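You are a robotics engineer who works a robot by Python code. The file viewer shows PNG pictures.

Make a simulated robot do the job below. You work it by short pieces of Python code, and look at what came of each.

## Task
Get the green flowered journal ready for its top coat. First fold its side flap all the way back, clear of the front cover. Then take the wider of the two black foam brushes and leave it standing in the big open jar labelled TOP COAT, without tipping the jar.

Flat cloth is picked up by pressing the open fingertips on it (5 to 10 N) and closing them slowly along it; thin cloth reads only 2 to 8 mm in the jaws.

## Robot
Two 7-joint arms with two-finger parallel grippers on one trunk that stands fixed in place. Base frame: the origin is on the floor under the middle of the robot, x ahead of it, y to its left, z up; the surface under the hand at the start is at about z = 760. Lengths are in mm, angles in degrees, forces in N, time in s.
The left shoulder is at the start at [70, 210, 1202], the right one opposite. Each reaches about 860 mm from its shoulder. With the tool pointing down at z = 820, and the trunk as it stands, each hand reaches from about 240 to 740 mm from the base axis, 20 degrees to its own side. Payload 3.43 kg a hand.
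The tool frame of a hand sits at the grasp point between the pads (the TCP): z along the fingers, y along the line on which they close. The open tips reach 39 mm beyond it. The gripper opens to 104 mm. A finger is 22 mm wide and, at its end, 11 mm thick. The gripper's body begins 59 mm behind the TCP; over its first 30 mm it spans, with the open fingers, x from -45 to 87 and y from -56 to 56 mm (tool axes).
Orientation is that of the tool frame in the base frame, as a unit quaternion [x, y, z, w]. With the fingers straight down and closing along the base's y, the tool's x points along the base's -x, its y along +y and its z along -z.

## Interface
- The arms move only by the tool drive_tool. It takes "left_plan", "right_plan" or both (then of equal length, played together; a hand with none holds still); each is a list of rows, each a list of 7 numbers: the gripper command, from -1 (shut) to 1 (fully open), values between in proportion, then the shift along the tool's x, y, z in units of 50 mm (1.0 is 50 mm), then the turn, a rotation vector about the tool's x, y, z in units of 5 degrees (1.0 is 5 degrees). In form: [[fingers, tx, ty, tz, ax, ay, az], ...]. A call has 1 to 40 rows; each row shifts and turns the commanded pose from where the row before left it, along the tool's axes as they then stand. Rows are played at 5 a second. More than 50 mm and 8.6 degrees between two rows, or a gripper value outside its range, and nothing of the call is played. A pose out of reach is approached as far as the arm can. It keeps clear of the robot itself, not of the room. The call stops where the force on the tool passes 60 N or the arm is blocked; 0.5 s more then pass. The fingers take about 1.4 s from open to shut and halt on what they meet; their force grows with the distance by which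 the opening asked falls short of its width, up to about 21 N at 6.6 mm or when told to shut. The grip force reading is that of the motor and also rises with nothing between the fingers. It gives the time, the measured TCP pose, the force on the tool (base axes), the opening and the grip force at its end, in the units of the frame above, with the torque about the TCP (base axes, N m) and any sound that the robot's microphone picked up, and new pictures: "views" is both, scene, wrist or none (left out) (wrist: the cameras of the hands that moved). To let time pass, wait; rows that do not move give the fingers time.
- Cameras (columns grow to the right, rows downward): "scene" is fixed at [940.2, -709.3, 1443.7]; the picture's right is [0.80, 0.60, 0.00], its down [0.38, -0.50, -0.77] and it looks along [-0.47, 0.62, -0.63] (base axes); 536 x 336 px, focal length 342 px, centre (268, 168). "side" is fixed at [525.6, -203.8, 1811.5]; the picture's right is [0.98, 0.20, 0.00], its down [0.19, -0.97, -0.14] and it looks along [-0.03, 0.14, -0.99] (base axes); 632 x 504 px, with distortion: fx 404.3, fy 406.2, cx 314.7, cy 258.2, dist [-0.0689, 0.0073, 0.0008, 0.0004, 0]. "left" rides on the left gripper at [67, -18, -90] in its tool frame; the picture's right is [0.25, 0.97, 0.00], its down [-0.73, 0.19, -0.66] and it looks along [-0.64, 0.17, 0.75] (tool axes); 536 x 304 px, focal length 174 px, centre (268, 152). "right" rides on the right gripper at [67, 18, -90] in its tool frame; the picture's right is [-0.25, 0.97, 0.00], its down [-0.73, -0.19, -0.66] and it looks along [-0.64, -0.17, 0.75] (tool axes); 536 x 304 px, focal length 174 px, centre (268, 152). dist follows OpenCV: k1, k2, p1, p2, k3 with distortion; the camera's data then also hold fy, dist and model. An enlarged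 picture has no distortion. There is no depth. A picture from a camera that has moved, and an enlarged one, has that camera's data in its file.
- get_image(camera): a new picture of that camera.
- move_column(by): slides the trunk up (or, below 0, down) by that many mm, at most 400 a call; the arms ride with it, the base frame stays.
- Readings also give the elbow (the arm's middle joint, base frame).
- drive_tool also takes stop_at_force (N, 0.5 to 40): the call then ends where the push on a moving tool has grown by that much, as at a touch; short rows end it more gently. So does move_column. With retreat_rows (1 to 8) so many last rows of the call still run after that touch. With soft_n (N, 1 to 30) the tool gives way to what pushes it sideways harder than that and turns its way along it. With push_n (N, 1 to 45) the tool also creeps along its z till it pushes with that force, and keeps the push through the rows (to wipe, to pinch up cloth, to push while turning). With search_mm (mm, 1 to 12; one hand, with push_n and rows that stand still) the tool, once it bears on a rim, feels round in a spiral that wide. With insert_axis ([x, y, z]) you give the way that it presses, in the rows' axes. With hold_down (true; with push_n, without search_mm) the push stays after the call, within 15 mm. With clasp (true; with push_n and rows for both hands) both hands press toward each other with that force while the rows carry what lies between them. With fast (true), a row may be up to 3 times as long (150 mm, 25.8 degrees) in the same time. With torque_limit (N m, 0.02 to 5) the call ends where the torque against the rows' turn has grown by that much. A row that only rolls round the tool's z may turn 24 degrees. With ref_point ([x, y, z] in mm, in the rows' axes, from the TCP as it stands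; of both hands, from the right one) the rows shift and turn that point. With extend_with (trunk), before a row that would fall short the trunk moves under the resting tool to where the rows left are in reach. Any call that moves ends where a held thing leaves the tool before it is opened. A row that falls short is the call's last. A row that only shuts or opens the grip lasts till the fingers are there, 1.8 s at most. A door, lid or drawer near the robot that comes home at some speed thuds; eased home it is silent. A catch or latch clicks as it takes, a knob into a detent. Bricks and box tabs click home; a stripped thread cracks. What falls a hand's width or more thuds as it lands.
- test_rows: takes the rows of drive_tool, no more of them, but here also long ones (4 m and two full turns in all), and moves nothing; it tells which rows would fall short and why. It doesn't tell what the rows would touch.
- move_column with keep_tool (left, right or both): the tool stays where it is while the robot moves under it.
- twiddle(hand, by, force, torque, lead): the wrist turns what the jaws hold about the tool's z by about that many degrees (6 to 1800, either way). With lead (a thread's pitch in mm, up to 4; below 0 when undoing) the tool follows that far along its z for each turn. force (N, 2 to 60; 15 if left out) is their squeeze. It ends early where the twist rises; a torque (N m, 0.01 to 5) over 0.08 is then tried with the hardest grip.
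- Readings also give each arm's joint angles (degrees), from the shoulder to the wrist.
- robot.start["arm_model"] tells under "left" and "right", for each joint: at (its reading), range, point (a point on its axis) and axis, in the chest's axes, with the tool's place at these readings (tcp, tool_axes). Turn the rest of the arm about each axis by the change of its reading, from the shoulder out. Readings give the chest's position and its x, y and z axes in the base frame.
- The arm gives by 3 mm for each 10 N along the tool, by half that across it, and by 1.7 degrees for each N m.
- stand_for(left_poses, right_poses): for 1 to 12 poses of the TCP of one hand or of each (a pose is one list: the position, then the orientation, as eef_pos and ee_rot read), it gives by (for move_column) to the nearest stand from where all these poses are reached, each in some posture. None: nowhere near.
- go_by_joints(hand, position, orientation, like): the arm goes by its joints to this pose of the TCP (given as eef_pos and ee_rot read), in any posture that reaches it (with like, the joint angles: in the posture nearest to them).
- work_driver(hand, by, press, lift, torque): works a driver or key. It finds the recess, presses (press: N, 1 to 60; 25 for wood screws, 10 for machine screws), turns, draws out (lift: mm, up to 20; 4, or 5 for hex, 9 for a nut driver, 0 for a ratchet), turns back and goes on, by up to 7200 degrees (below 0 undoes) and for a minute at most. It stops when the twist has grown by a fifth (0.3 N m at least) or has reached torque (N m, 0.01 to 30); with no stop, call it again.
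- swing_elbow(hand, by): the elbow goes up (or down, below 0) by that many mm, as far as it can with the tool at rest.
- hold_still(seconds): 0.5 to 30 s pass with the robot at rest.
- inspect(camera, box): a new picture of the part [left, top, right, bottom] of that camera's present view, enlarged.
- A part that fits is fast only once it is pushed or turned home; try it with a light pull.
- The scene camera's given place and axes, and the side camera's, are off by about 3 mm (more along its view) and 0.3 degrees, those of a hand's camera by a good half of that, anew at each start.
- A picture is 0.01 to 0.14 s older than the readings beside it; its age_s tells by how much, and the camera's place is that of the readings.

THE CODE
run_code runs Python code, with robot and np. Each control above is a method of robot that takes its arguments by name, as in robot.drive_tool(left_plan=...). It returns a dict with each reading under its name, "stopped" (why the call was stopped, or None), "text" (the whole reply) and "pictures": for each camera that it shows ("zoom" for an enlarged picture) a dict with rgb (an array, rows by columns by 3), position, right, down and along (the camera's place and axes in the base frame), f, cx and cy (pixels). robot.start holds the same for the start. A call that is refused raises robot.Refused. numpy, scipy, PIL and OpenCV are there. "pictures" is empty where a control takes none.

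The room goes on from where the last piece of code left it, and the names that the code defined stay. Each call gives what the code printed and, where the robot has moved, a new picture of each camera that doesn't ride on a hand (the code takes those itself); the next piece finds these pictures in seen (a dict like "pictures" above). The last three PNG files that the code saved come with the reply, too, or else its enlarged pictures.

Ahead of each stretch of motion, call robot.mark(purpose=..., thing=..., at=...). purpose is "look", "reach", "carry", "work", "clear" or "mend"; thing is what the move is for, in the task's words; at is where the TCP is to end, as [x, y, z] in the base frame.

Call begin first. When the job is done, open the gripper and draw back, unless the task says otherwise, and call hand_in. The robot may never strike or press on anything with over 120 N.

Request:
begin()

```text
The code runs in /workdir/runs/start0.
time_s: 0.0
left_eef_pos: [507.0, 86.3, 1143.1]
left_ee_rot: [0.0, 1.0, 0.0, 0.0]
left_force: [0.4, -0.7, 1.0]
left_torque: [0.0, -0.01, 0.0]
left_finger_gap: 104.0
left_grasp_force: 0.2
left_joint angles: [127.5, 14.8, -107.1, 90.2, -83.7, 35.8, 161.9]
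left_elbow: [354.6, 272.9, 1406.7]
right_eef_pos: [449.8, -248.7, 1165.8]
right_ee_rot: [0.001, 1.0, 0.001, 0.001]
right_force: [0.2, 0.2, 0.2]
right_torque: [-0.03, -0.01, -0.03]
right_finger_gap: 103.9
right_grasp_force: 0.0
right_joint angles: [141.6, 37.7, -118.8, 108.5, -83.7, 38.6, 152.6]
right_elbow: [266.0, -404.2, 1424.3]
trunk travel left (down, up): [-697.0, 243.0]
chest position: [5.0, -1.2, 1201.8]
chest axes: [[1.0, -0.0002, -0.0039], [0.0002, 1.0, 0.0008], [0.0039, -0.0008, 1.0]]
at 0 s; pictures: scene, side
```

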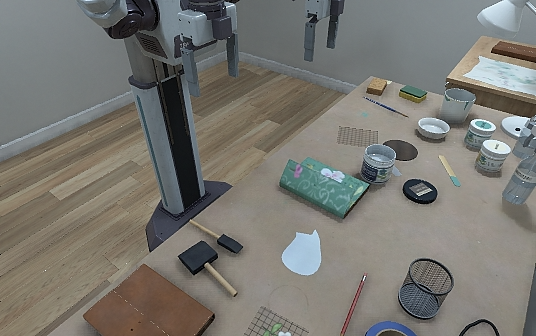

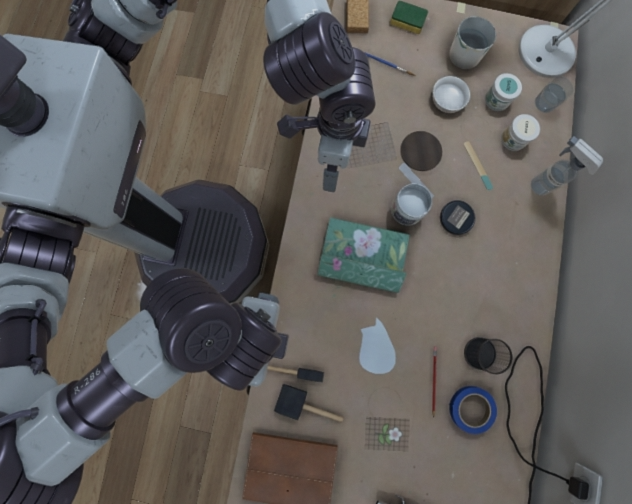

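```python
from PIL import Image
import cv2
print(robot.start.keys())
def sv(p,name):
    Image.fromarray(np.asarray(p['rgb']).astype(np.uint8)).save(name)
def insp(cam,box,name=None):
    r=robot.inspect(camera=cam,box=box)
    p=r['pictures']['zoom']
    if name: sv(p,name)
    print({k:(v if k!='rgb' else np.asarray(v).shape) for k,v in p.items()})
    return p
z1=insp('scene',[270,130,410,230],'a.png')
z2=insp('side',[305,175,445,305],'b.png')
z3=insp('side',[250,345,360,435],'c.png')
print(robot.start['arm_model'])
```

```text
dict_keys(['stopped', 'text', 'time_s', 'left_eef_pos', 'left_ee_rot', 'left_force', 'left_torque', 'left_finger_gap', 'left_grasp_force', 'left_joint angles', 'left_elbow', 'right_eef_pos', 'right_ee_rot', 'right_force', 'right_torque', 'right_finger_gap', 'right_grasp_force', 'right_joint angles', 'right_elbow', 'trunk travel left (down, up)', 'chest position', 'chest axes', 'pictures', 'arm_model'])
{'position': array([ 940.2, -709.3, 1443.7]), 'right': array([0.7964, 0.6047, 0.    ]), 'down': array([ 0.3824, -0.5037, -0.7747]), 'along': array([-0.4685,  0.617 , -0.6324]), 'f': 1149.7, 'cx': 26.1, 'cy': 127.7, 'age_s': 0.043, 'rgb': (336, 536, 3)}
{'position': array([ 525.6, -203.8, 1811.5]), 'right': array([0.9807, 0.1953, 0.    ]), 'down': array([ 0.1932, -0.9704, -0.1448]), 'along': array([-0.0283,  0.1421, -0.9895]), 'f': 1561.6, 'cx': 80.4, 'cy': 323.2, 'age_s': 0.033, 'rgb': (504, 632, 3)}
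{'position': array([ 525.6, -203.8, 1811.5]), 'right': array([0.9807, 0.1953, 0.    ]), 'down': array([ 0.1932, -0.9704, -0.1448]), 'along': array([-0.0283,  0.1421, -0.9895]), 'f': 2218.6, 'cx': 370.2, 'cy': -475.4, 'age_s': 0.033, 'rgb': (504, 632, 3)}
{'left': {'at': [127.49, 14.79, -107.15, 90.23, -83.7, 35.85, 161.9], 'range': [[-66.0, 170.0], [-23.0, 147.0], [-147.0, 147.0], [2.0, 144.0], [-84.0, 84.0], [-115.0, 115.0], [-172.0, 172.0]], 'point': [[65.3, 139.8, 0.4], [65.3, 210.5, 0.3], [146.8, 237.7, 63.3], [348.2, 273.3, 207.8], [454.0, 74.5, 206.6], [496.6, 88.3, 145.5], [497.0, 88.2, 90.5]], 'axis': [[0.0, -1.0, 0.0008], [-0.6117, 0.0006, 0.7911], [-0.7649, -0.2557, -0.5912], [0.525, 0.2844, -0.8022], [-0.7664, -0.252, -0.5909], [-0.3103, 0.9506, -0.0029], [-0.0071, 0.0008, 1.0]], 'slides': [False, False, False, False, False, False, False], 'tcp': [498.1, 88.1, -54.0], 'tool_axes': [[-1.0, 0.0003, -0.0071], [0.0003, 1.0, -0.0008], [0.0071, -0.0008, -1.0]]}, 'right': {'at': [141.58, 37.69, -118.84, 108.48, -83.72, 38.57, 152.64], 'range': [[-66.0, 170.0], [-23.0, 147.0], [-147.0, 147.0], [2.0, 144.0], [-84.0, 84.0], [-115.0, 115.0], [-172.0, 172.0]], 'point': [[65.3, -137.9, 0.6], [65.3, -208.6, 0.7], [117.4, -273.6, 67.0], [260.6, -404.5, 225.4], [397.2, -225.5, 226.3], [439.5, -247.2, 167.4], [440.0, -247.2, 112.4]], 'axis': [[0.0, -1.0, 0.0008], [0.7859, -0.0005, -0.6184], [0.4894, -0.6109, 0.6224], [-0.506, 0.3823, 0.7732], [0.6893, -0.3596, 0.629], [0.4601, 0.8879, 0.0035], [0.0078, -0.0001, -1.0]], 'slides': [False, False, False, False, False, False, False], 'tcp': [441.1, -247.2, -32.1], 'tool_axes': [[-1.0, 0.0006, -0.0078], [0.0006, 1.0, -0.0001], [0.0078, -0.0001, -1.0]]}}
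at 0 s; pictures: a.png, b.png, c.png
```

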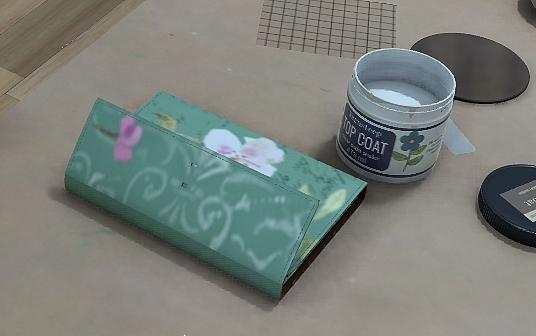

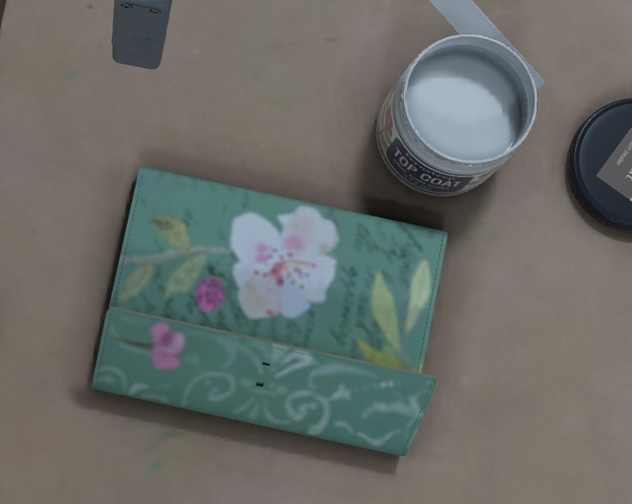

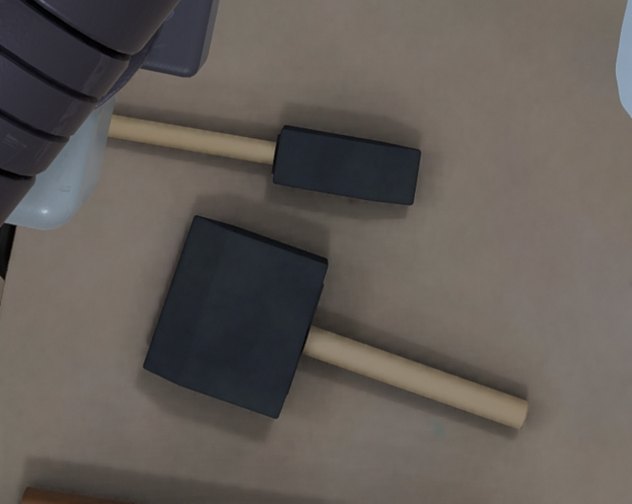

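```python
def gi(cam,name=None,s=2):
    r=robot.get_image(camera=cam)
    p=r['pictures'][cam]
    if name:
        im=Image.fromarray(np.asarray(p['rgb']).astype(np.uint8))
        im=im.resize((im.width*s,im.height*s),Image.LANCZOS); im.save(name)
    print({k:(v if k!='rgb' else np.asarray(v).shape) for k,v in p.items()})
    return p
pl=gi('left','a.png'); pr=gi('right','b.png')
def insp(cam,box,name=None,s=2):
    r=robot.inspect(camera=cam,box=box)
    p=r['pictures']['zoom']
    if name:
        im=Image.fromarray(np.asarray(p['rgb']).astype(np.uint8))
        im=im.resize((im.width*s,im.height*s),Image.LANCZOS); im.save(name)
    print({k:(v if k!='rgb' else np.asarray(v).shape) for k,v in p.items()})
    return p
zs=insp('scene',[275,152,375,222],'c.png')
```

```text
{'position': array([ 439.9,   69.1, 1232.6]), 'right': array([-2.525e-01,  9.676e-01,  2.000e-04]), 'down': array([0.7296, 0.1902, 0.6569]), 'along': array([ 0.6357,  0.166 , -0.7539]), 'f': 174.2, 'cx': 268.0, 'cy': 152.0, 'age_s': 0.023, 'rgb': (304, 536, 3)}
{'position': array([ 382.9, -231.6, 1255.8]), 'right': array([0.2549, 0.967 , 0.0015]), 'down': array([ 0.7283, -0.193 ,  0.6575]), 'along': array([ 0.6361, -0.1665, -0.7534]), 'f': 174.2, 'cx': 268.0, 'cy': 152.0, 'age_s': 0.038, 'rgb': (304, 536, 3)}
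{'position': array([ 940.2, -709.3, 1443.7]), 'right': array([0.7964, 0.6047, 0.    ]), 'down': array([ 0.3824, -0.5037, -0.7747]), 'along': array([-0.4685,  0.617 , -0.6324]), 'f': 1642.4, 'cx': -5.6, 'cy': 76.8, 'age_s': 0.043, 'rgb': (336, 536, 3)}
at 0 s; pictures: a.png, b.png, c.png
```

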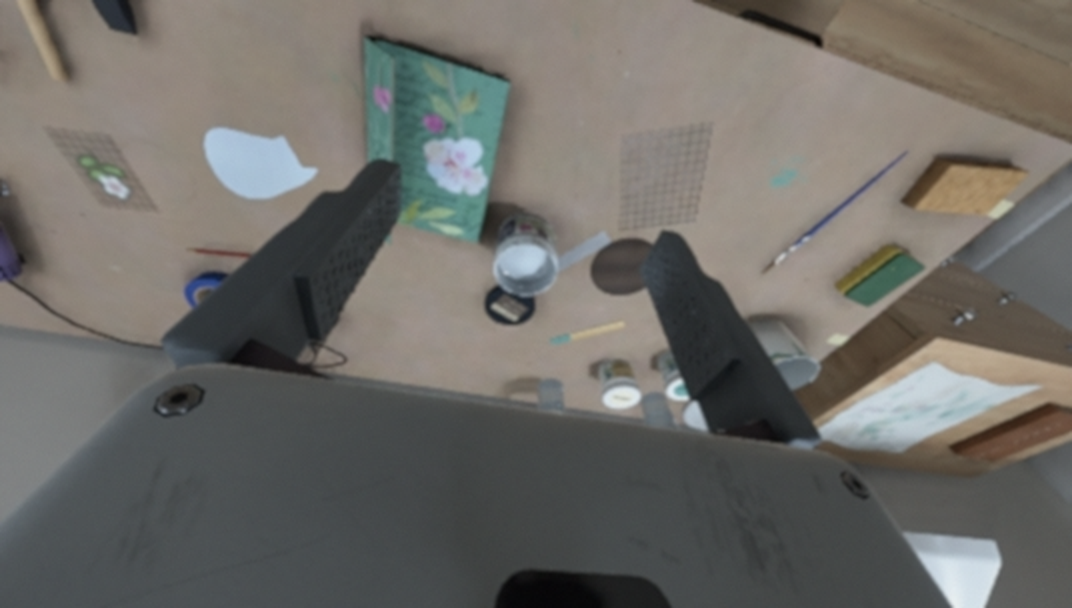

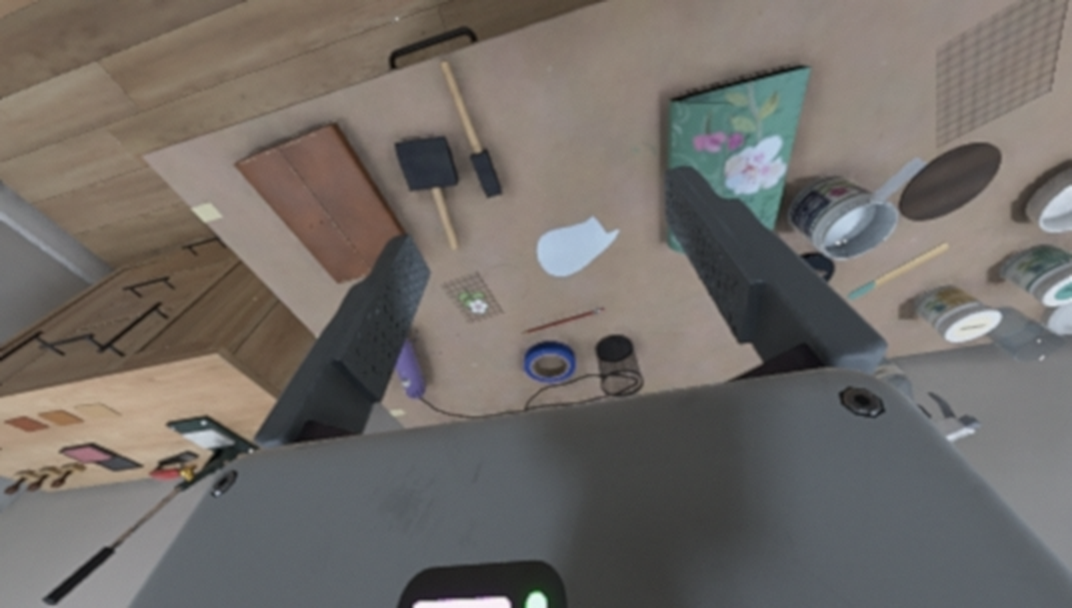

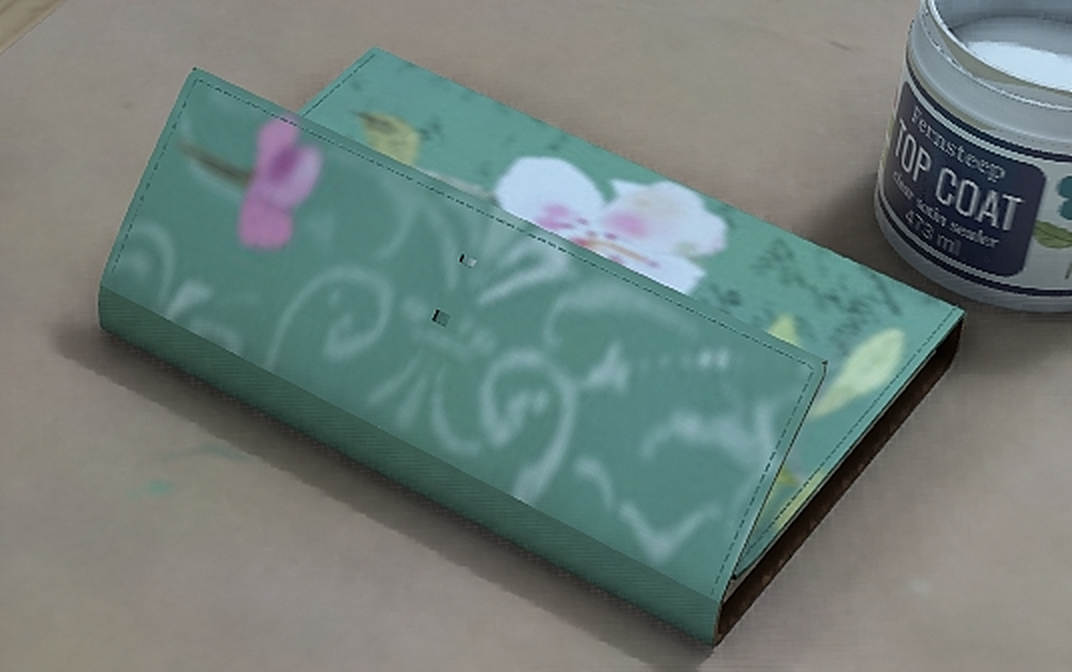

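```python
def ray(p,u,v):
    d=np.array(p['along'])+np.array(p['right'])*(u-p['cx'])/p['f']+np.array(p['down'])*(v-p['cy'])/p['f']
    return np.array(p['position'],float),d/np.linalg.norm(d)
def tri(*obs):
    A=np.zeros((3,3));b=np.zeros(3);rs=[]
    for p,u,v in obs:
        o,d=ray(p,u,v);M=np.eye(3)-np.outer(d,d);A+=M;b+=M@o;rs.append((o,M))
    x=np.linalg.solve(A,b)
    return x.round(1),[round(float(np.linalg.norm(M@(x-o))),1) for o,M in rs]
def onz(p,u,v,z):
    o,d=ray(p,u,v);return (o+d*(z-o[2])/d[2]).round(1)
def proj(p,X):
    d=np.array(X,float)-p['position'];z=d@p['along']
    return np.array([p['cx']+p['f']*(d@p['right'])/z,p['cy']+p['f']*(d@p['down'])/z])
pts={'tipL':((194,68),(108,308)),'tipR':((827,362),(437,379)),'hL':((100,287),(93,386)),'hR':((722,600),(406,456)),'farL':((374,48),(140,168)),'farR':((964,313),(447,232))}
for k,(a,b) in pts.items(): print(k,tri((zs,a[0]/2,a[1]/2),(z2,*b)))
print(onz(zs,50,163.5,760),onz(zs,357,323.5,760))
q1=insp('scene',[170,210,270,305],'a.png')
q2=insp('scene',[335,135,425,191],'b.png')
q3=insp('scene',[325,170,385,225],'c.png')
```

```text
tipL (array([514.6, -49.9, 838. ]), [2.0, 2.0])
tipR (array([725.1, -54.3, 838.8]), [1.6, 1.6])
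hL (array([513.8, -94.5, 781.1]), [1.6, 1.6])
hR (array([725. , -99.8, 784.2]), [2.2, 2.2])
farL (array([516.4,  57.2, 781.3]), [1.8, 1.8])
farR (array([727.5,  54.3, 780. ]), [1.6, 1.6])
[512.3 -89.  760. ] [725.4 -93.1 760. ]
{'position': array([ 940.2, -709.3, 1443.7]), 'right': array([0.7964, 0.6047, 0.    ]), 'down': array([ 0.3824, -0.5037, -0.7747]), 'along': array([-0.4685,  0.617 , -0.6324]), 'f': 1210.2, 'cx': 437.8, 'cy': -148.5, 'age_s': 0.043, 'rgb': (336, 536, 3)}
{'position': array([ 940.2, -709.3, 1443.7]), 'right': array([0.7964, 0.6047, 0.    ]), 'down': array([ 0.3824, -0.5037, -0.7747]), 'along': array([-0.4685,  0.617 , -0.6324]), 'f': 2037.8, 'cx': -399.0, 'cy': 197.8, 'age_s': 0.043, 'rgb': (336, 536, 3)}
{'position': array([ 940.2, -709.3, 1443.7]), 'right': array([0.7964, 0.6047, 0.    ]), 'down': array([ 0.3824, -0.5037, -0.7747]), 'along': array([-0.4685,  0.617 , -0.6324]), 'f': 2090.4, 'cx': -263.5, 'cy': -12.2, 'age_s': 0.043, 'rgb': (336, 536, 3)}
at 0 s; pictures: a.png, b.png, c.png
```

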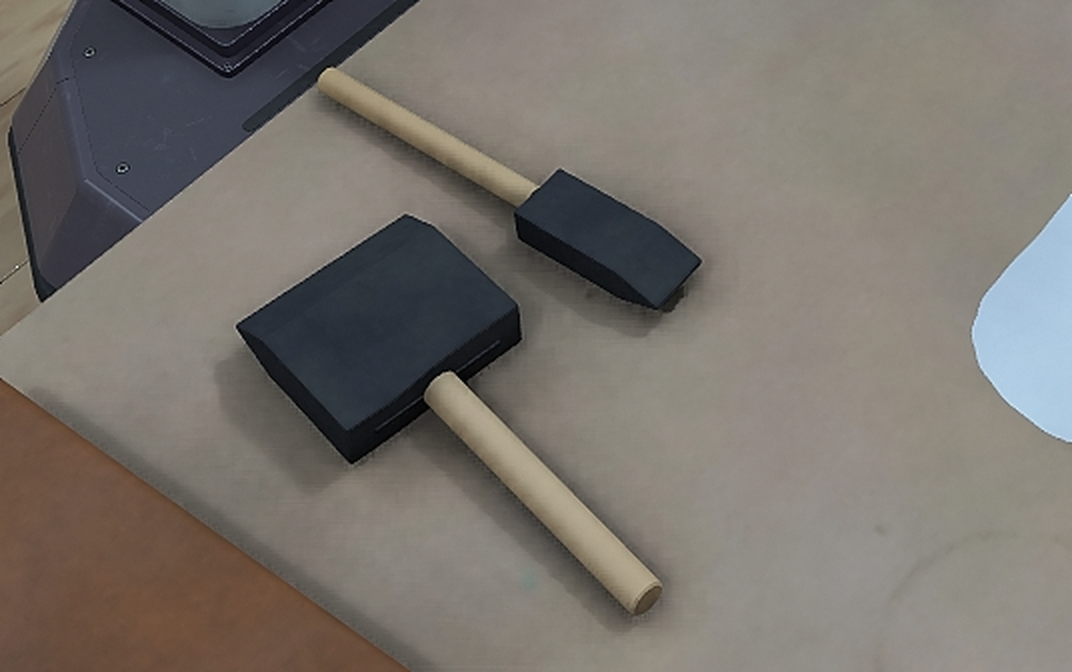

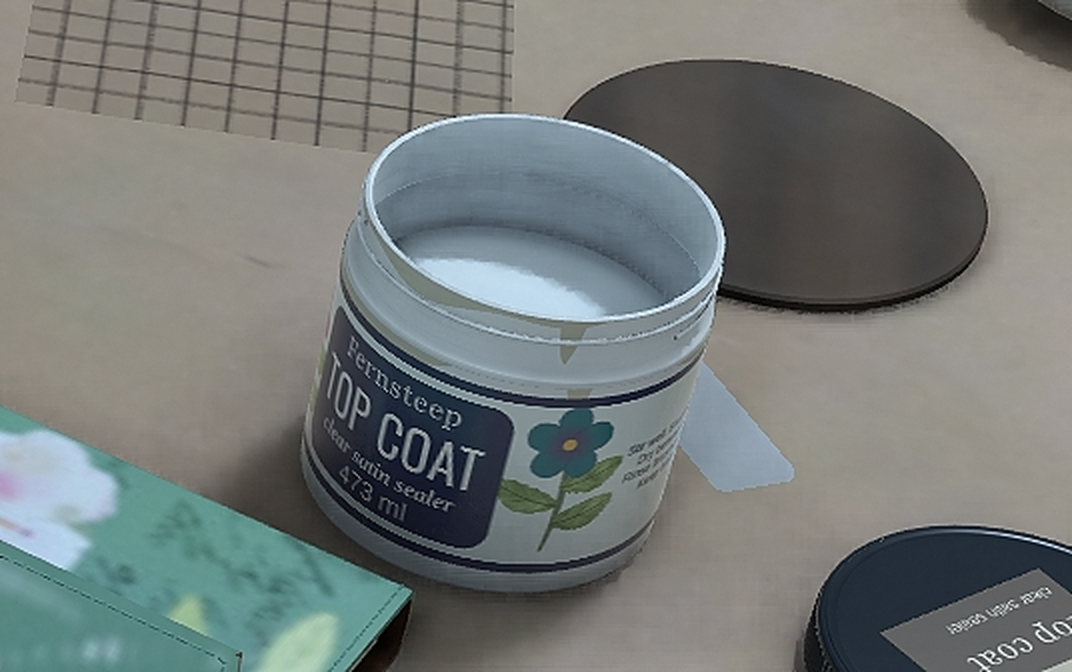

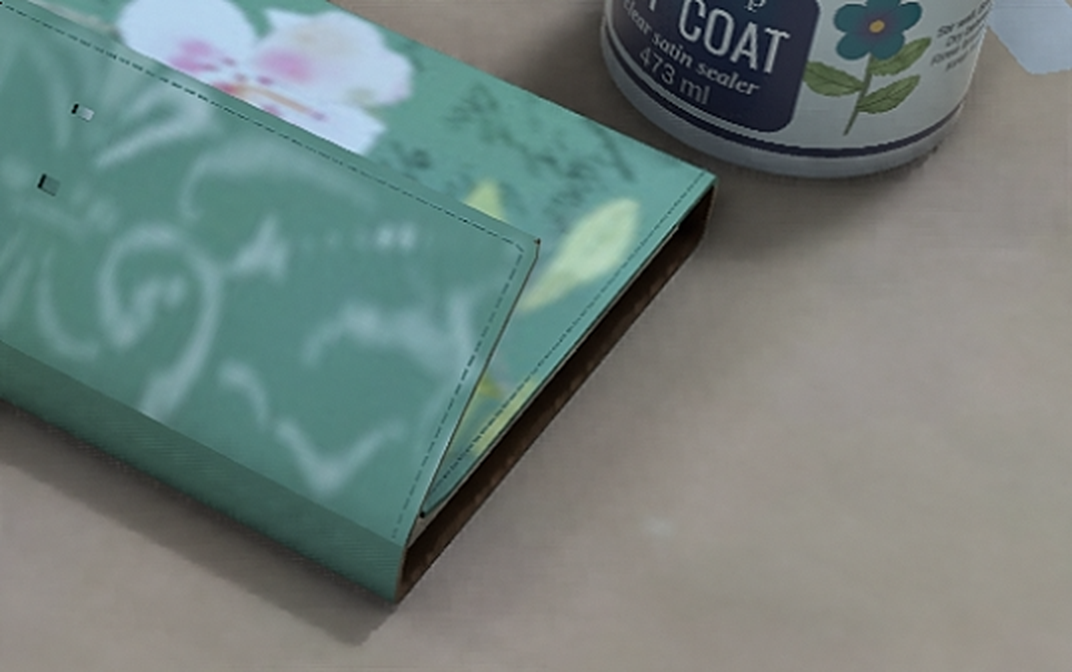

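```python
s1=insp('side',[380,172,450,232],'a.png')
s2=insp('side',[268,375,353,435],'b.png')
l1=insp('left',[170,5,300,160],'c.png')
```

```text
{'position': array([ 525.6, -203.8, 1811.5]), 'right': array([0.9807, 0.1953, 0.    ]), 'down': array([ 0.1932, -0.9704, -0.1448]), 'along': array([-0.0283,  0.1421, -0.9895]), 'f': 3361.9, 'cx': -524.6, 'cy': 721.5, 'age_s': 0.033, 'rgb': (504, 632, 3)}
{'position': array([ 525.6, -203.8, 1811.5]), 'right': array([0.9807, 0.1953, 0.    ]), 'down': array([ 0.1932, -0.9704, -0.1448]), 'along': array([-0.0283,  0.1421, -0.9895]), 'f': 2965.5, 'cx': 347.7, 'cy': -830.6, 'age_s': 0.033, 'rgb': (504, 632, 3)}
{'position': array([ 439.9,   69.1, 1232.6]), 'right': array([-2.525e-01,  9.676e-01,  2.000e-04]), 'down': array([0.7296, 0.1902, 0.6569]), 'along': array([ 0.6357,  0.166 , -0.7539]), 'f': 341.6, 'cx': 332.7, 'cy': 288.3, 'age_s': 0.023, 'rgb': (304, 536, 3)}
at 0 s; pictures: a.png, b.png, c.png
```

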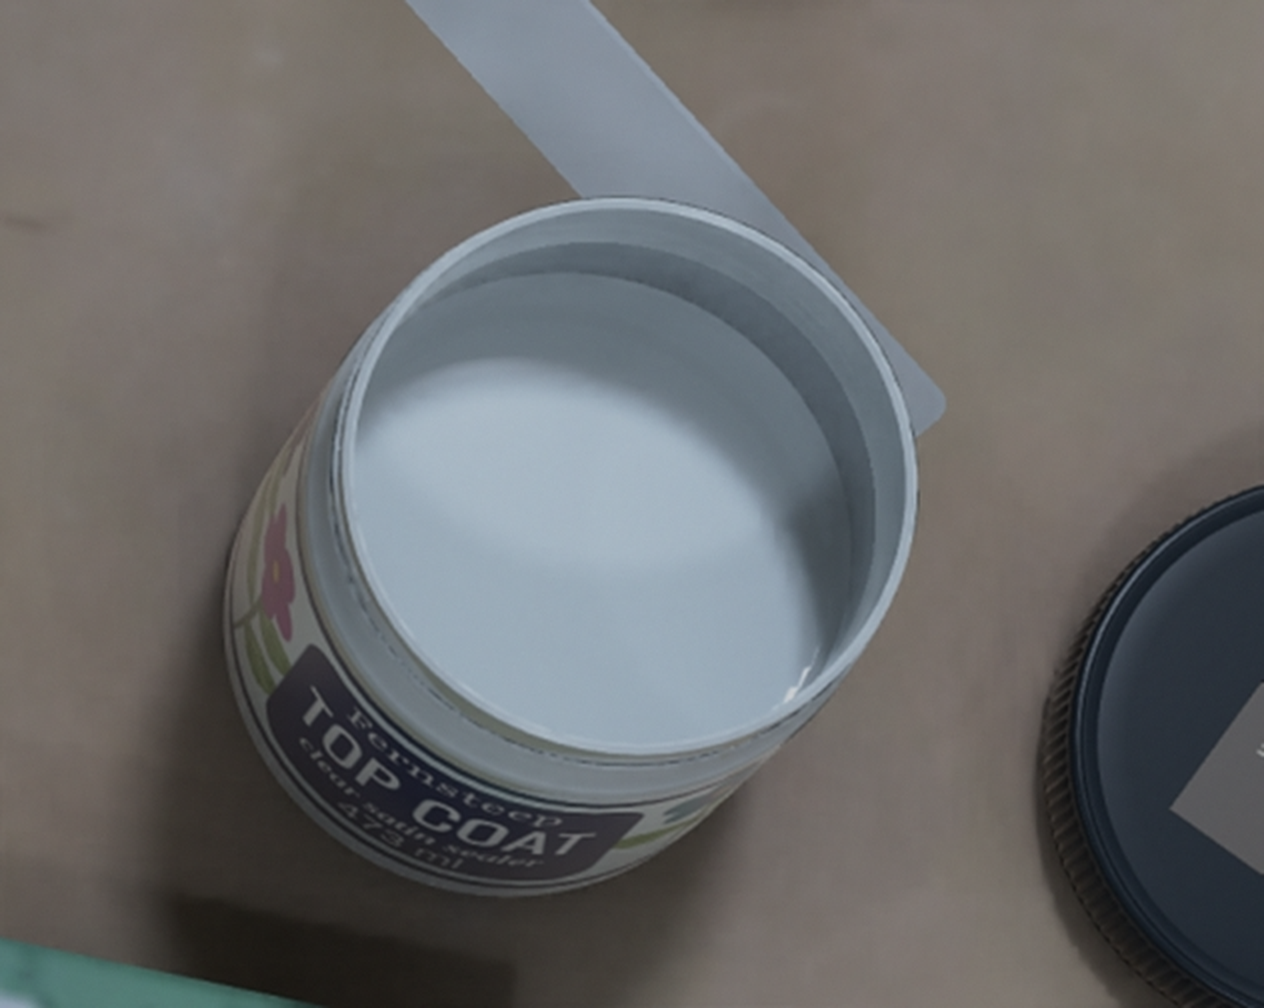

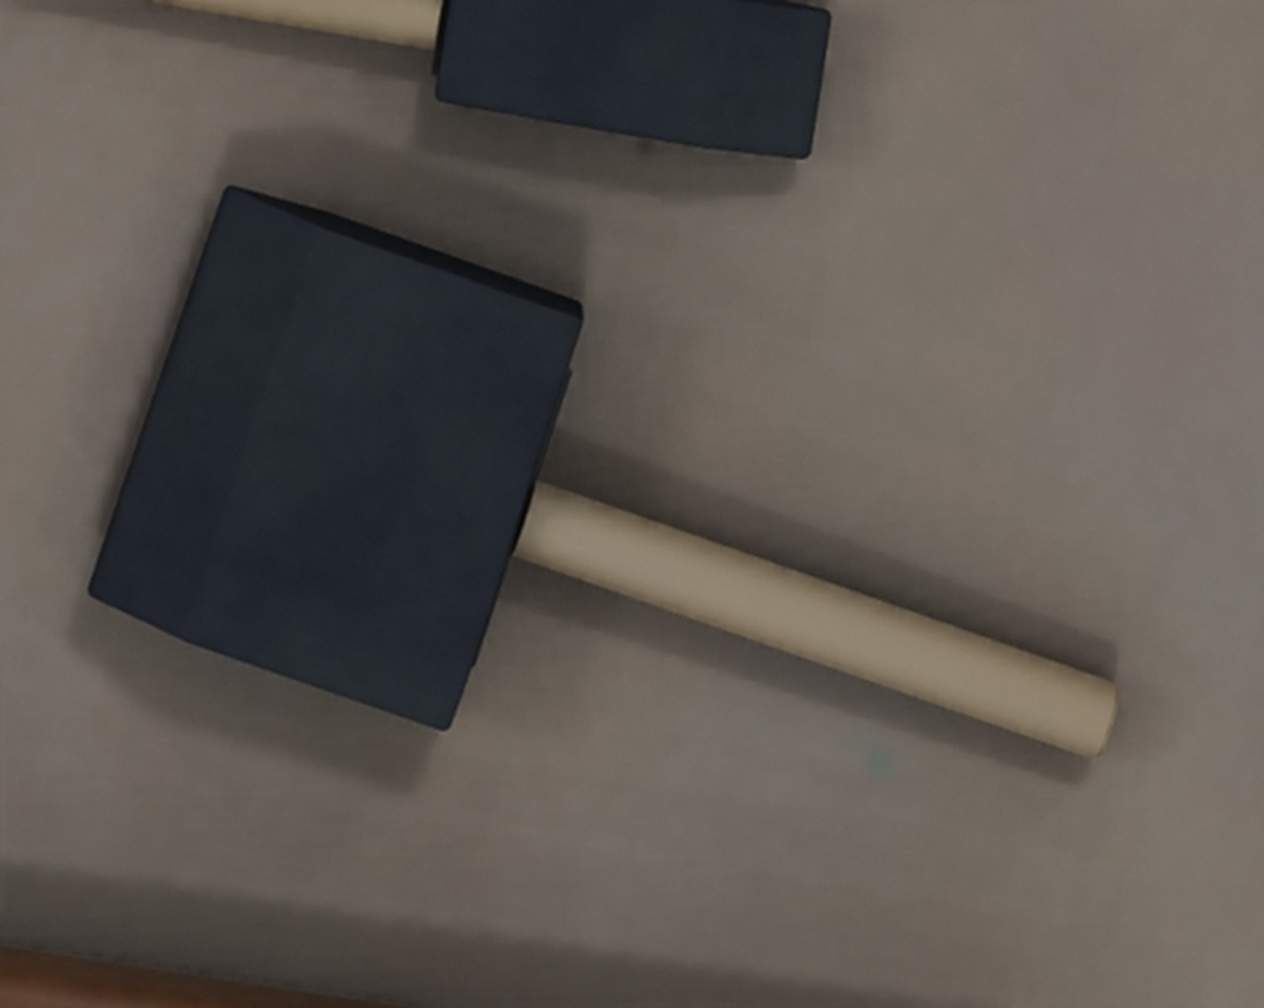

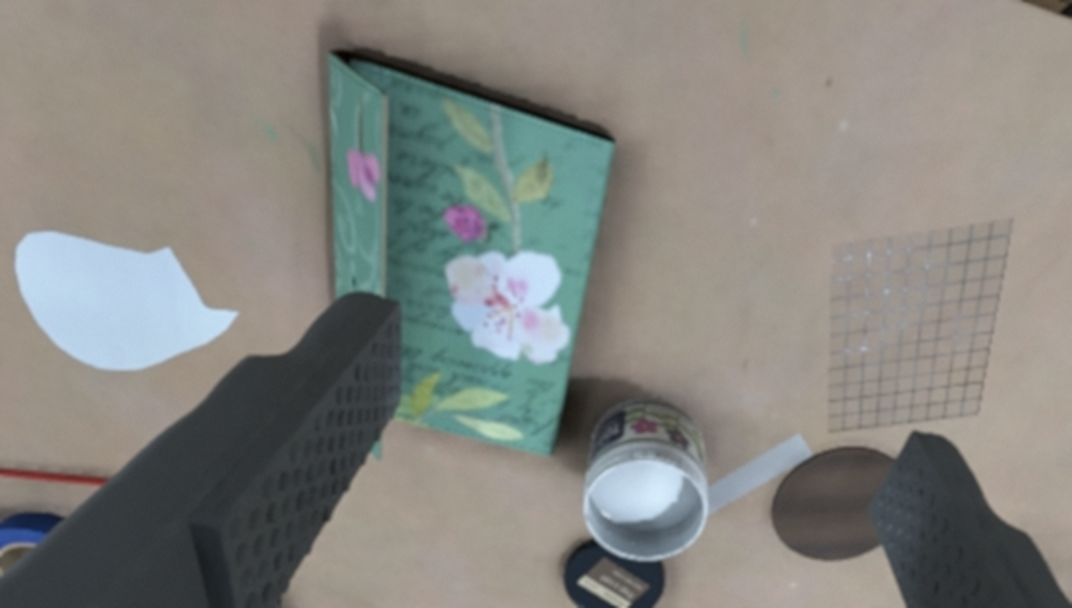

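```python
from scipy.optimize import least_squares
bp={'tipA':((407,214),(228,186)),'tipB':((237,327),(89,594)),'backA':((518,306),(582,319)),'backB':((347,431),(448,730)),'hend':((649,599),(1107,720)),'hroot':((438,386),(528,518))}
for k,(a,b) in bp.items(): print(k,tri((q1,a[0]/2,a[1]/2),(s2,b[0]/2,b[1]/2)))
# rim outer
rim_s=[(620,197),(917,480),(342,465),(640,755),(800,257),(855,660),(420,277),(430,664)]
rim_q=[(505,114),(724,245),(365,190),(585,323),(640,147),(430,280),(680,303),(420,130)]
rim_l=[(645,560),(585,505),(707,510),(645,448)]
def res(x,sets):
    r=[]
    for p,ps in sets:
        for u,v in ps:
            o,d=ray(p,u/2,v/2);X=o+d*(x[2]-o[2])/d[2]
            r.append(np.hypot(*(X[:2]-x[:2]))-x[3])
    return r
f=least_squares(res,[720,100,850,42],args=([(s1,rim_s),(q2,rim_q)],));print(f.x,np.round(f.fun,1))
f=least_squares(res,[720,100,850,42],args=([(s1,rim_s),(q2,rim_q),(l1,rim_l)],));print(f.x,np.round(f.fun,1))
for u,v in [(620,208),(906,480),(356,465),(640,745)]: print(onz(s1,u/2,v/2,f.x[2]))
print('journal from left cam')
print(tri((zs,97,34),(z2,108,308),(l1,386/2,96/2)))
print(tri((zs,187,24),(z2,140,168),(l1,614/2,141/2)))
print(tri((zs,482,156.5),(z2,447,232),(l1,552/2,453/2)))
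print(tri((zs,50,143.5),(z2,93,386),(l1,330/2,53/2)))
```

```text
tipA (array([ 481.5, -378.6,  772.4]), [2.1, 2.1])
tipB (array([ 472.3, -447.3,  774.9]), [2.0, 2.0])
backA (array([ 544.2, -387.1,  780.2]), [1.7, 1.7])
backB (array([ 535.4, -455.4,  781.7]), [1.8, 1.8])
hend (array([ 643.8, -435.6,  768.2]), [1.8, 1.8])
hroot (array([ 541.5, -422. ,  772.9]), [1.3, 1.3])
[715.45073737 126.7189143  846.35071653  42.59583201] [-0.5 -2.   2.   0.8 -1.6 -0.7  1.1  1.3  0.3  2.  -2.   0.2  1.5 -1.5
  0.9 -1.7]
[714.03063249 127.43674165 844.79684224  43.12246322] [-1.6 -0.8 -0.2  0.8 -1.5  0.4 -0.9  0.   0.7  2.9 -3.7 -0.8  2.7 -3.5
  0.9 -2.2 -1.3  0.2 -1.3  9.2]
[706.  166.5 844.8]
[754.3 133.4 844.8]
[673.9 119.7 844.8]
[722.   85.8 844.8]
journal from left cam
(array([514. , -49.3, 837. ]), [2.2, 1.9, 0.7])
(array([515. ,  58.3, 779.3]), [2.6, 1.7, 1.9])
(array([726.6,  54.8, 777.9]), [2.8, 0.8, 2.2])
(array([513.1, -94.3, 780.4]), [2.1, 1.2, 1.1])
at 0 s; pictures: none, as the robot has not moved
```

```python
from scipy.spatial.transform import Rotation as Rot, Slerp
S=dict(robot.start)
def upd(r):
    for k,v in r.items():
        if k not in('pictures',): S[k]=v
def pose(h): return np.array(S[h+'_eef_pos'],float),Rot.from_quat(S[h+'_ee_rot'])
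def Rxz(x,z):
    z=np.array(z,float);z/=np.linalg.norm(z);x=np.array(x,float);x-=z*(x@z);x/=np.linalg.norm(x)
    return Rot.from_matrix(np.c_[x,np.cross(z,x),z])
def down(yaw): return Rxz([np.cos(np.radians(yaw)),np.sin(np.radians(yaw)),0],[0,0,-1])
def g(mm): return float(np.clip(mm/52-1,-1,1))
def rows_from(p0,R0,poses):
    rows=[];p=np.array(p0,float);R=R0
    for q,Q,gr in poses:
        q=np.array(q,float)
        rows.append([float(gr)]+list(map(float,R.inv().apply(q-p)/50))+list(map(float,np.degrees((R.inv()*Q).as_rotvec())/5)))
        p,R=q,Q
    return rows
def chk(rows):
    a=np.array(rows);print(len(rows),'rows; max mm',(np.linalg.norm(a[:,1:4],axis=1)*50).max().round(1),'max deg',(np.linalg.norm(a[:,4:],axis=1)*5).max().round(2))
def bez(P,t):
    P=[np.array(x,float) for x in P]
    while len(P)>1: P=[a*(1-t)+b*t for a,b in zip(P[:-1],P[1:])]
    return P[0]
def ease(t,a=0.2):
    t=float(np.clip(t,0,1));v=1/(1-a)
    return v*t*t/(2*a) if t<a else (1-v*(1-t)**2/(2*a) if t>1-a else v*(t-a/2))
def sl(R0,R1,t): return R0*Rot.from_rotvec((R0.inv()*R1).as_rotvec()*t)
p0,R0=pose('right')
Rf=down(-91.2)
N=17
appr=[(bez([p0,[540,-150,1080],[615,-28,1000],[615,-28,851]],ease(i/N)),sl(R0,Rf,ease(i/14,0.15)),g(104-(104-44)*min(1,i/10))) for i in range(1,N+1)]
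arc=[]
for th in [52,60,68,76,84,90]:
    t=np.radians(th);arc.append(([615,-97+72*np.cos(t)+11,781+72*np.sin(t)-25+39],Rf,g(44)))
for th in range(100,181,10):
    t=np.radians(th);arc.append(([615,-97+60*np.cos(t)+11,781+47*np.sin(t)+39],Rf,g(44)))
rows=rows_from(p0,R0,appr+arc);chk(rows)
print(robot.test_rows(right_plan=rows)['text'])
Rb=down(-7.6)
def P7(p,R): return list(map(float,p))+list(map(float,R.as_quat()))
for tilt in [0,10,15,20,30]:
    Rg=Rb*Rot.from_euler('y',-tilt,degrees=True)
    print(tilt,Rg.apply([0,0,1]).round(2),robot.stand_for(right_poses=[P7(np.array([615,-432,769])-Rg.apply([0,0,30]),Rg)])['text'])
```

```text
32 rows; max mm 34.6 max deg 7.47
every row is in reach
0 [ 0.  0. -1.] by: -200.0
10 [-0.17  0.02 -0.98] by: None
15 [-0.26  0.03 -0.97] by: None
20 [-0.34  0.05 -0.94] by: None
30 [-0.5   0.07 -0.87] by: None
at 0 s; pictures: scene, side
```

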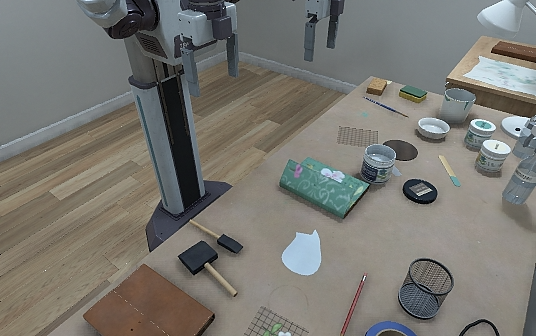

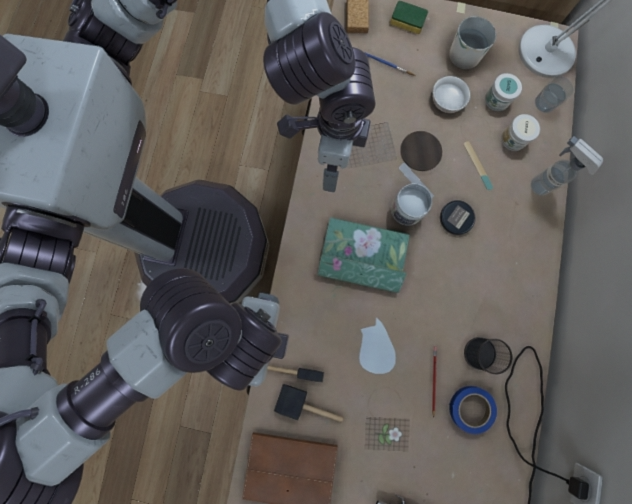

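```python
btip=np.array([477,-413,770.]);bax=np.array([0.991,-0.134,0])
JAR=np.array([715.5,126.7,846.3])
for s in [115,125,135]:
  for tilt in [0,5,10]:
    Rg=Rb*Rot.from_euler('y',-tilt,degrees=True)
    G=btip+bax*s-Rg.apply([0,0,31])
    ps=[([615,-28,900],Rf,0),([615,-150,820],Rf,0),([600,-200,900],Rf,0),(G+[0,0,80],Rg,0),(G,Rg,0)]
    print(s,tilt,robot.test_rows(right_plan=rows_from(p0,R0,ps))['text'])
for yaw in [15,25,35,45,55,65]:
    Ri=Rxz([0,0,1],[np.cos(np.radians(yaw)),np.sin(np.radians(yaw)),0])
    G=btip+bax*120-Rb.apply([0,0,31])
    T=np.array([JAR[0],JAR[1],763+120])-Ri.apply([0,0,31])
    ps=[([615,-28,900],Rf,0),([600,-200,900],Rf,0),(G+[-20,0,80],Rb,0),(T+[0,0,110],Ri,0),(T,Ri,0)]
    print(yaw,robot.test_rows(right_plan=rows_from(p0,R0,ps))['text'],'|',robot.stand_for(right_poses=[P7(T,Ri),P7(T+[0,0,110],Ri)])['text'])
```

```text
115 0 every row is in reach
115 5 every row is in reach
115 10 right hand would fall short: row 4, 5 (row 4: joint 3 at its end (1 is at the shoulder); short by 19.0 mm and 7.0 degrees; another posture of the arm reaches the last pose; with extend_with the robot looks for a place from which the rows are in reach)
125 0 every row is in reach
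125 5 every row is in reach
125 10 right hand would fall short: row 4, 5 (row 4: joint 3 at its end (1 is at the shoulder); short by 36.0 mm and 12.0 degrees; another posture of the arm reaches the last pose; with extend_with the robot looks for a place from which the rows are in reach)
135 0 every row is in reach
135 5 right hand would fall short: row 5 (row 5: joint 3 at its end (1 is at the shoulder); short by 80.0 mm and 0.0 degrees; another posture of the arm reaches the last pose; with extend_with the robot looks for a place from which the rows are in reach)
135 10 right hand would fall short: row 4, 5 (row 4: joint 3 at its end (1 is at the shoulder); short by 48.0 mm and 16.0 degrees; another posture of the arm reaches the last pose; with extend_with the robot looks for a place from which the rows are in reach)
15 every row is in reach | by: 0.0
25 every row is in reach | by: 0.0
35 every row is in reach | by: 0.0
45 every row is in reach | by: -200.0
55 every row is in reach | by: -200.0
65 every row is in reach | by: -200.0
at 0 s; pictures: scene, side
```

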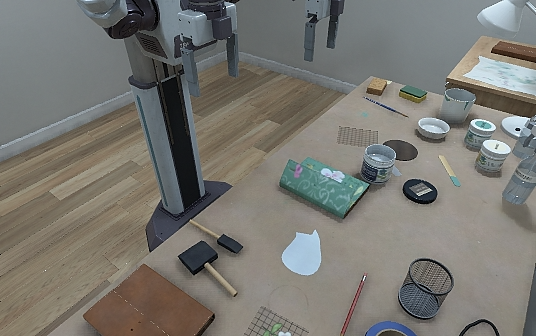

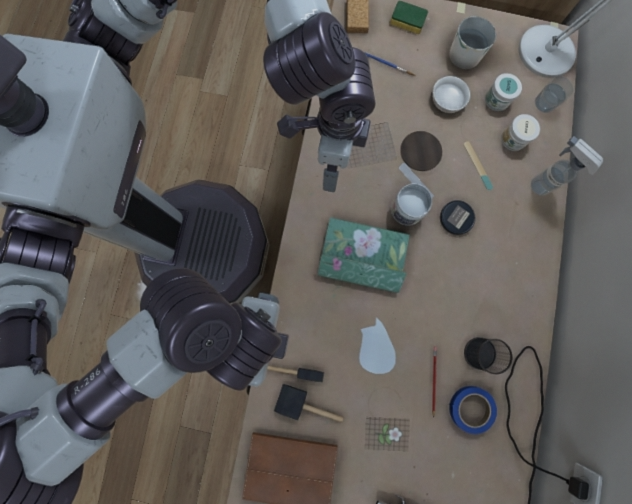

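```python
def drive(poses,h='right',start=None,**kw):
    p,R=pose(h) if start is None else start
    rows=rows_from(p,R,poses);chk(rows)
    r=robot.drive_tool(**{h+'_plan':rows},**kw);upd(r)
    print('stopped:',r['stopped'])
    print('\n'.join(l for l in r['text'].split('\n') if not l.startswith('left' if h=='right' else 'right') and not l.startswith('chest axes')))
    return r
robot.mark(purpose='reach',thing="journal's side flap",at=[615,-28,851])
r=drive(appr)
w=gi('right','a.png')
zz=insp('scene',[265,120,405,230],'b.png')
```

```text
17 rows; max mm 34.6 max deg 7.47
stopped: None
time_s: 4.6
right_eef_pos: [614.2, -28.6, 850.3]
right_ee_rot: [-0.701, 0.713, 0.001, 0.0]
right_force: [-0.5, 0.5, 0.0]
right_torque: [0.0, -0.02, -0.02]
right_finger_gap: 44.1
right_grasp_force: 0.2
right_joint angles: [93.3, -5.7, -127.3, 50.2, -61.3, 25.7, 62.5]
right_elbow: [418.6, -149.2, 1207.3]
right joints allow a turn about the tool's z of: [150.0, -250.0]
trunk travel left (down, up): [-697.0, 243.0]
chest position: [5.8, -0.1, 1202.7]
{'position': array([594.6, -96.1, 939. ]), 'right': array([-0.9633,  0.2685,  0.0021]), 'down': array([0.2035, 0.7251, 0.6579]), 'along': array([ 0.1752,  0.6342, -0.7531]), 'f': 174.2, 'cx': 268.0, 'cy': 152.0, 'age_s': 0.034, 'rgb': (304, 536, 3)}
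{'position': array([ 940.2, -709.3, 1443.7]), 'right': array([0.7964, 0.6047, 0.    ]), 'down': array([ 0.3824, -0.5037, -0.7747]), 'along': array([-0.4685,  0.617 , -0.6324]), 'f': 1045.2, 'cx': 63.3, 'cy': 146.6, 'age_s': 0.039, 'rgb': (336, 536, 3)}
at 5 s; pictures: scene, side, a.png, b.png
```

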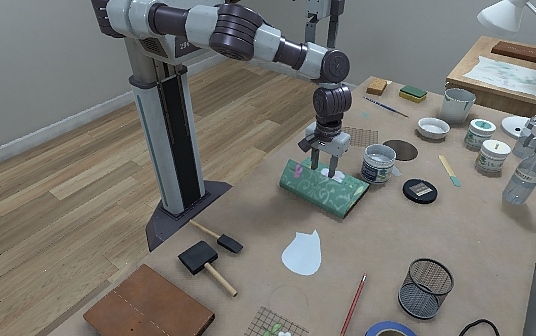

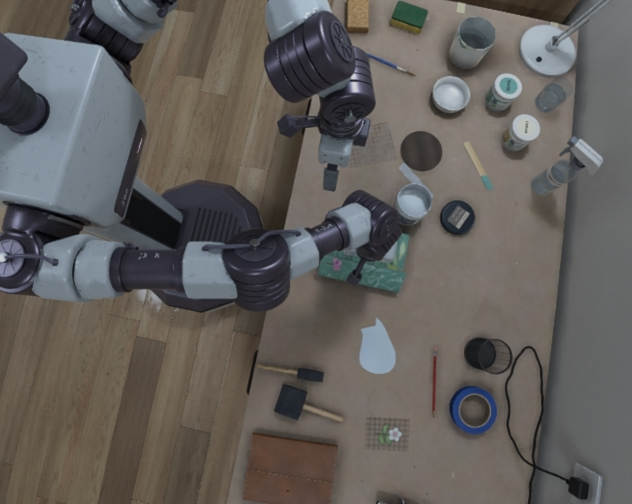

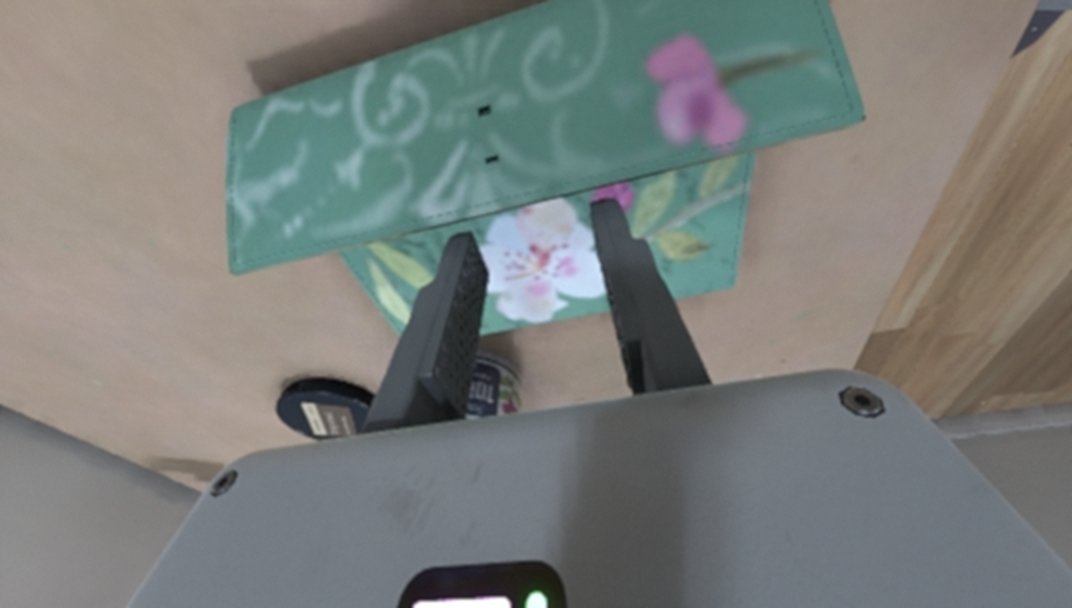

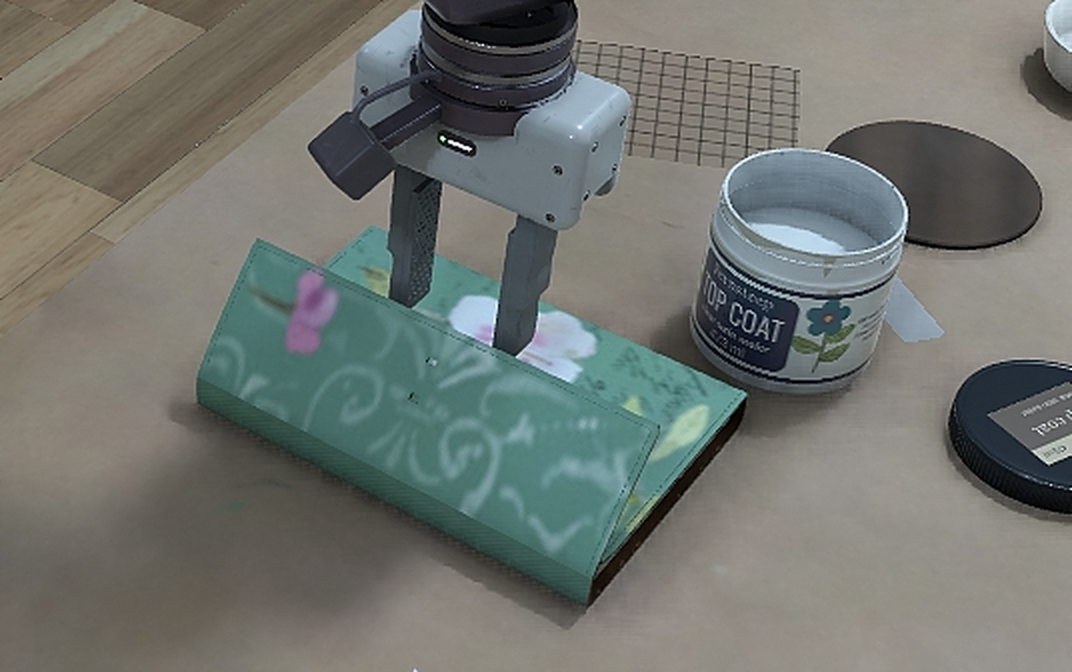

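```python
robot.mark(purpose='work',thing="journal's side flap",at=[float(x) for x in arc[8][0]])
r=drive(arc[:9],stop_at_force=8)
w=gi('right','a.png')
zz=insp('scene',[255,130,395,235],'b.png')
zl=insp('left',[130,0,300,140],'c.png')
```

```text
9 rows; max mm 13.2 max deg 0.25
stopped: None
time_s: 9.3
right_eef_pos: [614.1, -114.6, 861.9]
right_ee_rot: [-0.699, 0.715, -0.001, 0.0]
right_force: [-0.3, -0.1, 1.0]
right_torque: [0.01, 0.06, -0.07]
right_finger_gap: 44.1
right_grasp_force: 0.1
right_joint angles: [96.2, 7.6, -125.2, 62.1, -61.4, 20.7, 59.2]
right_elbow: [427.9, -230.7, 1222.6]
right joints allow a turn about the tool's z of: [130.0, -240.0]
trunk travel left (down, up): [-697.0, 243.0]
chest position: [5.9, -0.5, 1202.7]
{'position': array([ 593.9, -182.2,  950.8]), 'right': array([-9.614e-01,  2.754e-01, -5.000e-04]), 'down': array([0.2077, 0.7261, 0.6555]), 'along': array([ 0.1808,  0.6301, -0.7551]), 'f': 174.2, 'cx': 268.0, 'cy': 152.0, 'age_s': 0.049, 'rgb': (304, 536, 3)}
{'position': array([ 940.2, -709.3, 1443.7]), 'right': array([0.7964, 0.6047, 0.    ]), 'down': array([ 0.3824, -0.5037, -0.7747]), 'along': array([-0.4685,  0.617 , -0.6324]), 'f': 1095.0, 'cx': 85.6, 'cy': 121.6, 'age_s': 0.054, 'rgb': (336, 536, 3)}
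{'position': array([ 439.5,   69.3, 1234.3]), 'right': array([-2.529e-01,  9.675e-01, -2.000e-04]), 'down': array([0.7303, 0.191 , 0.6559]), 'along': array([ 0.6347,  0.1657, -0.7548]), 'f': 378.2, 'cx': 383.1, 'cy': 330.1, 'age_s': 0.033, 'rgb': (304, 536, 3)}
at 9 s; pictures: scene, side, a.png, b.png, c.png
```

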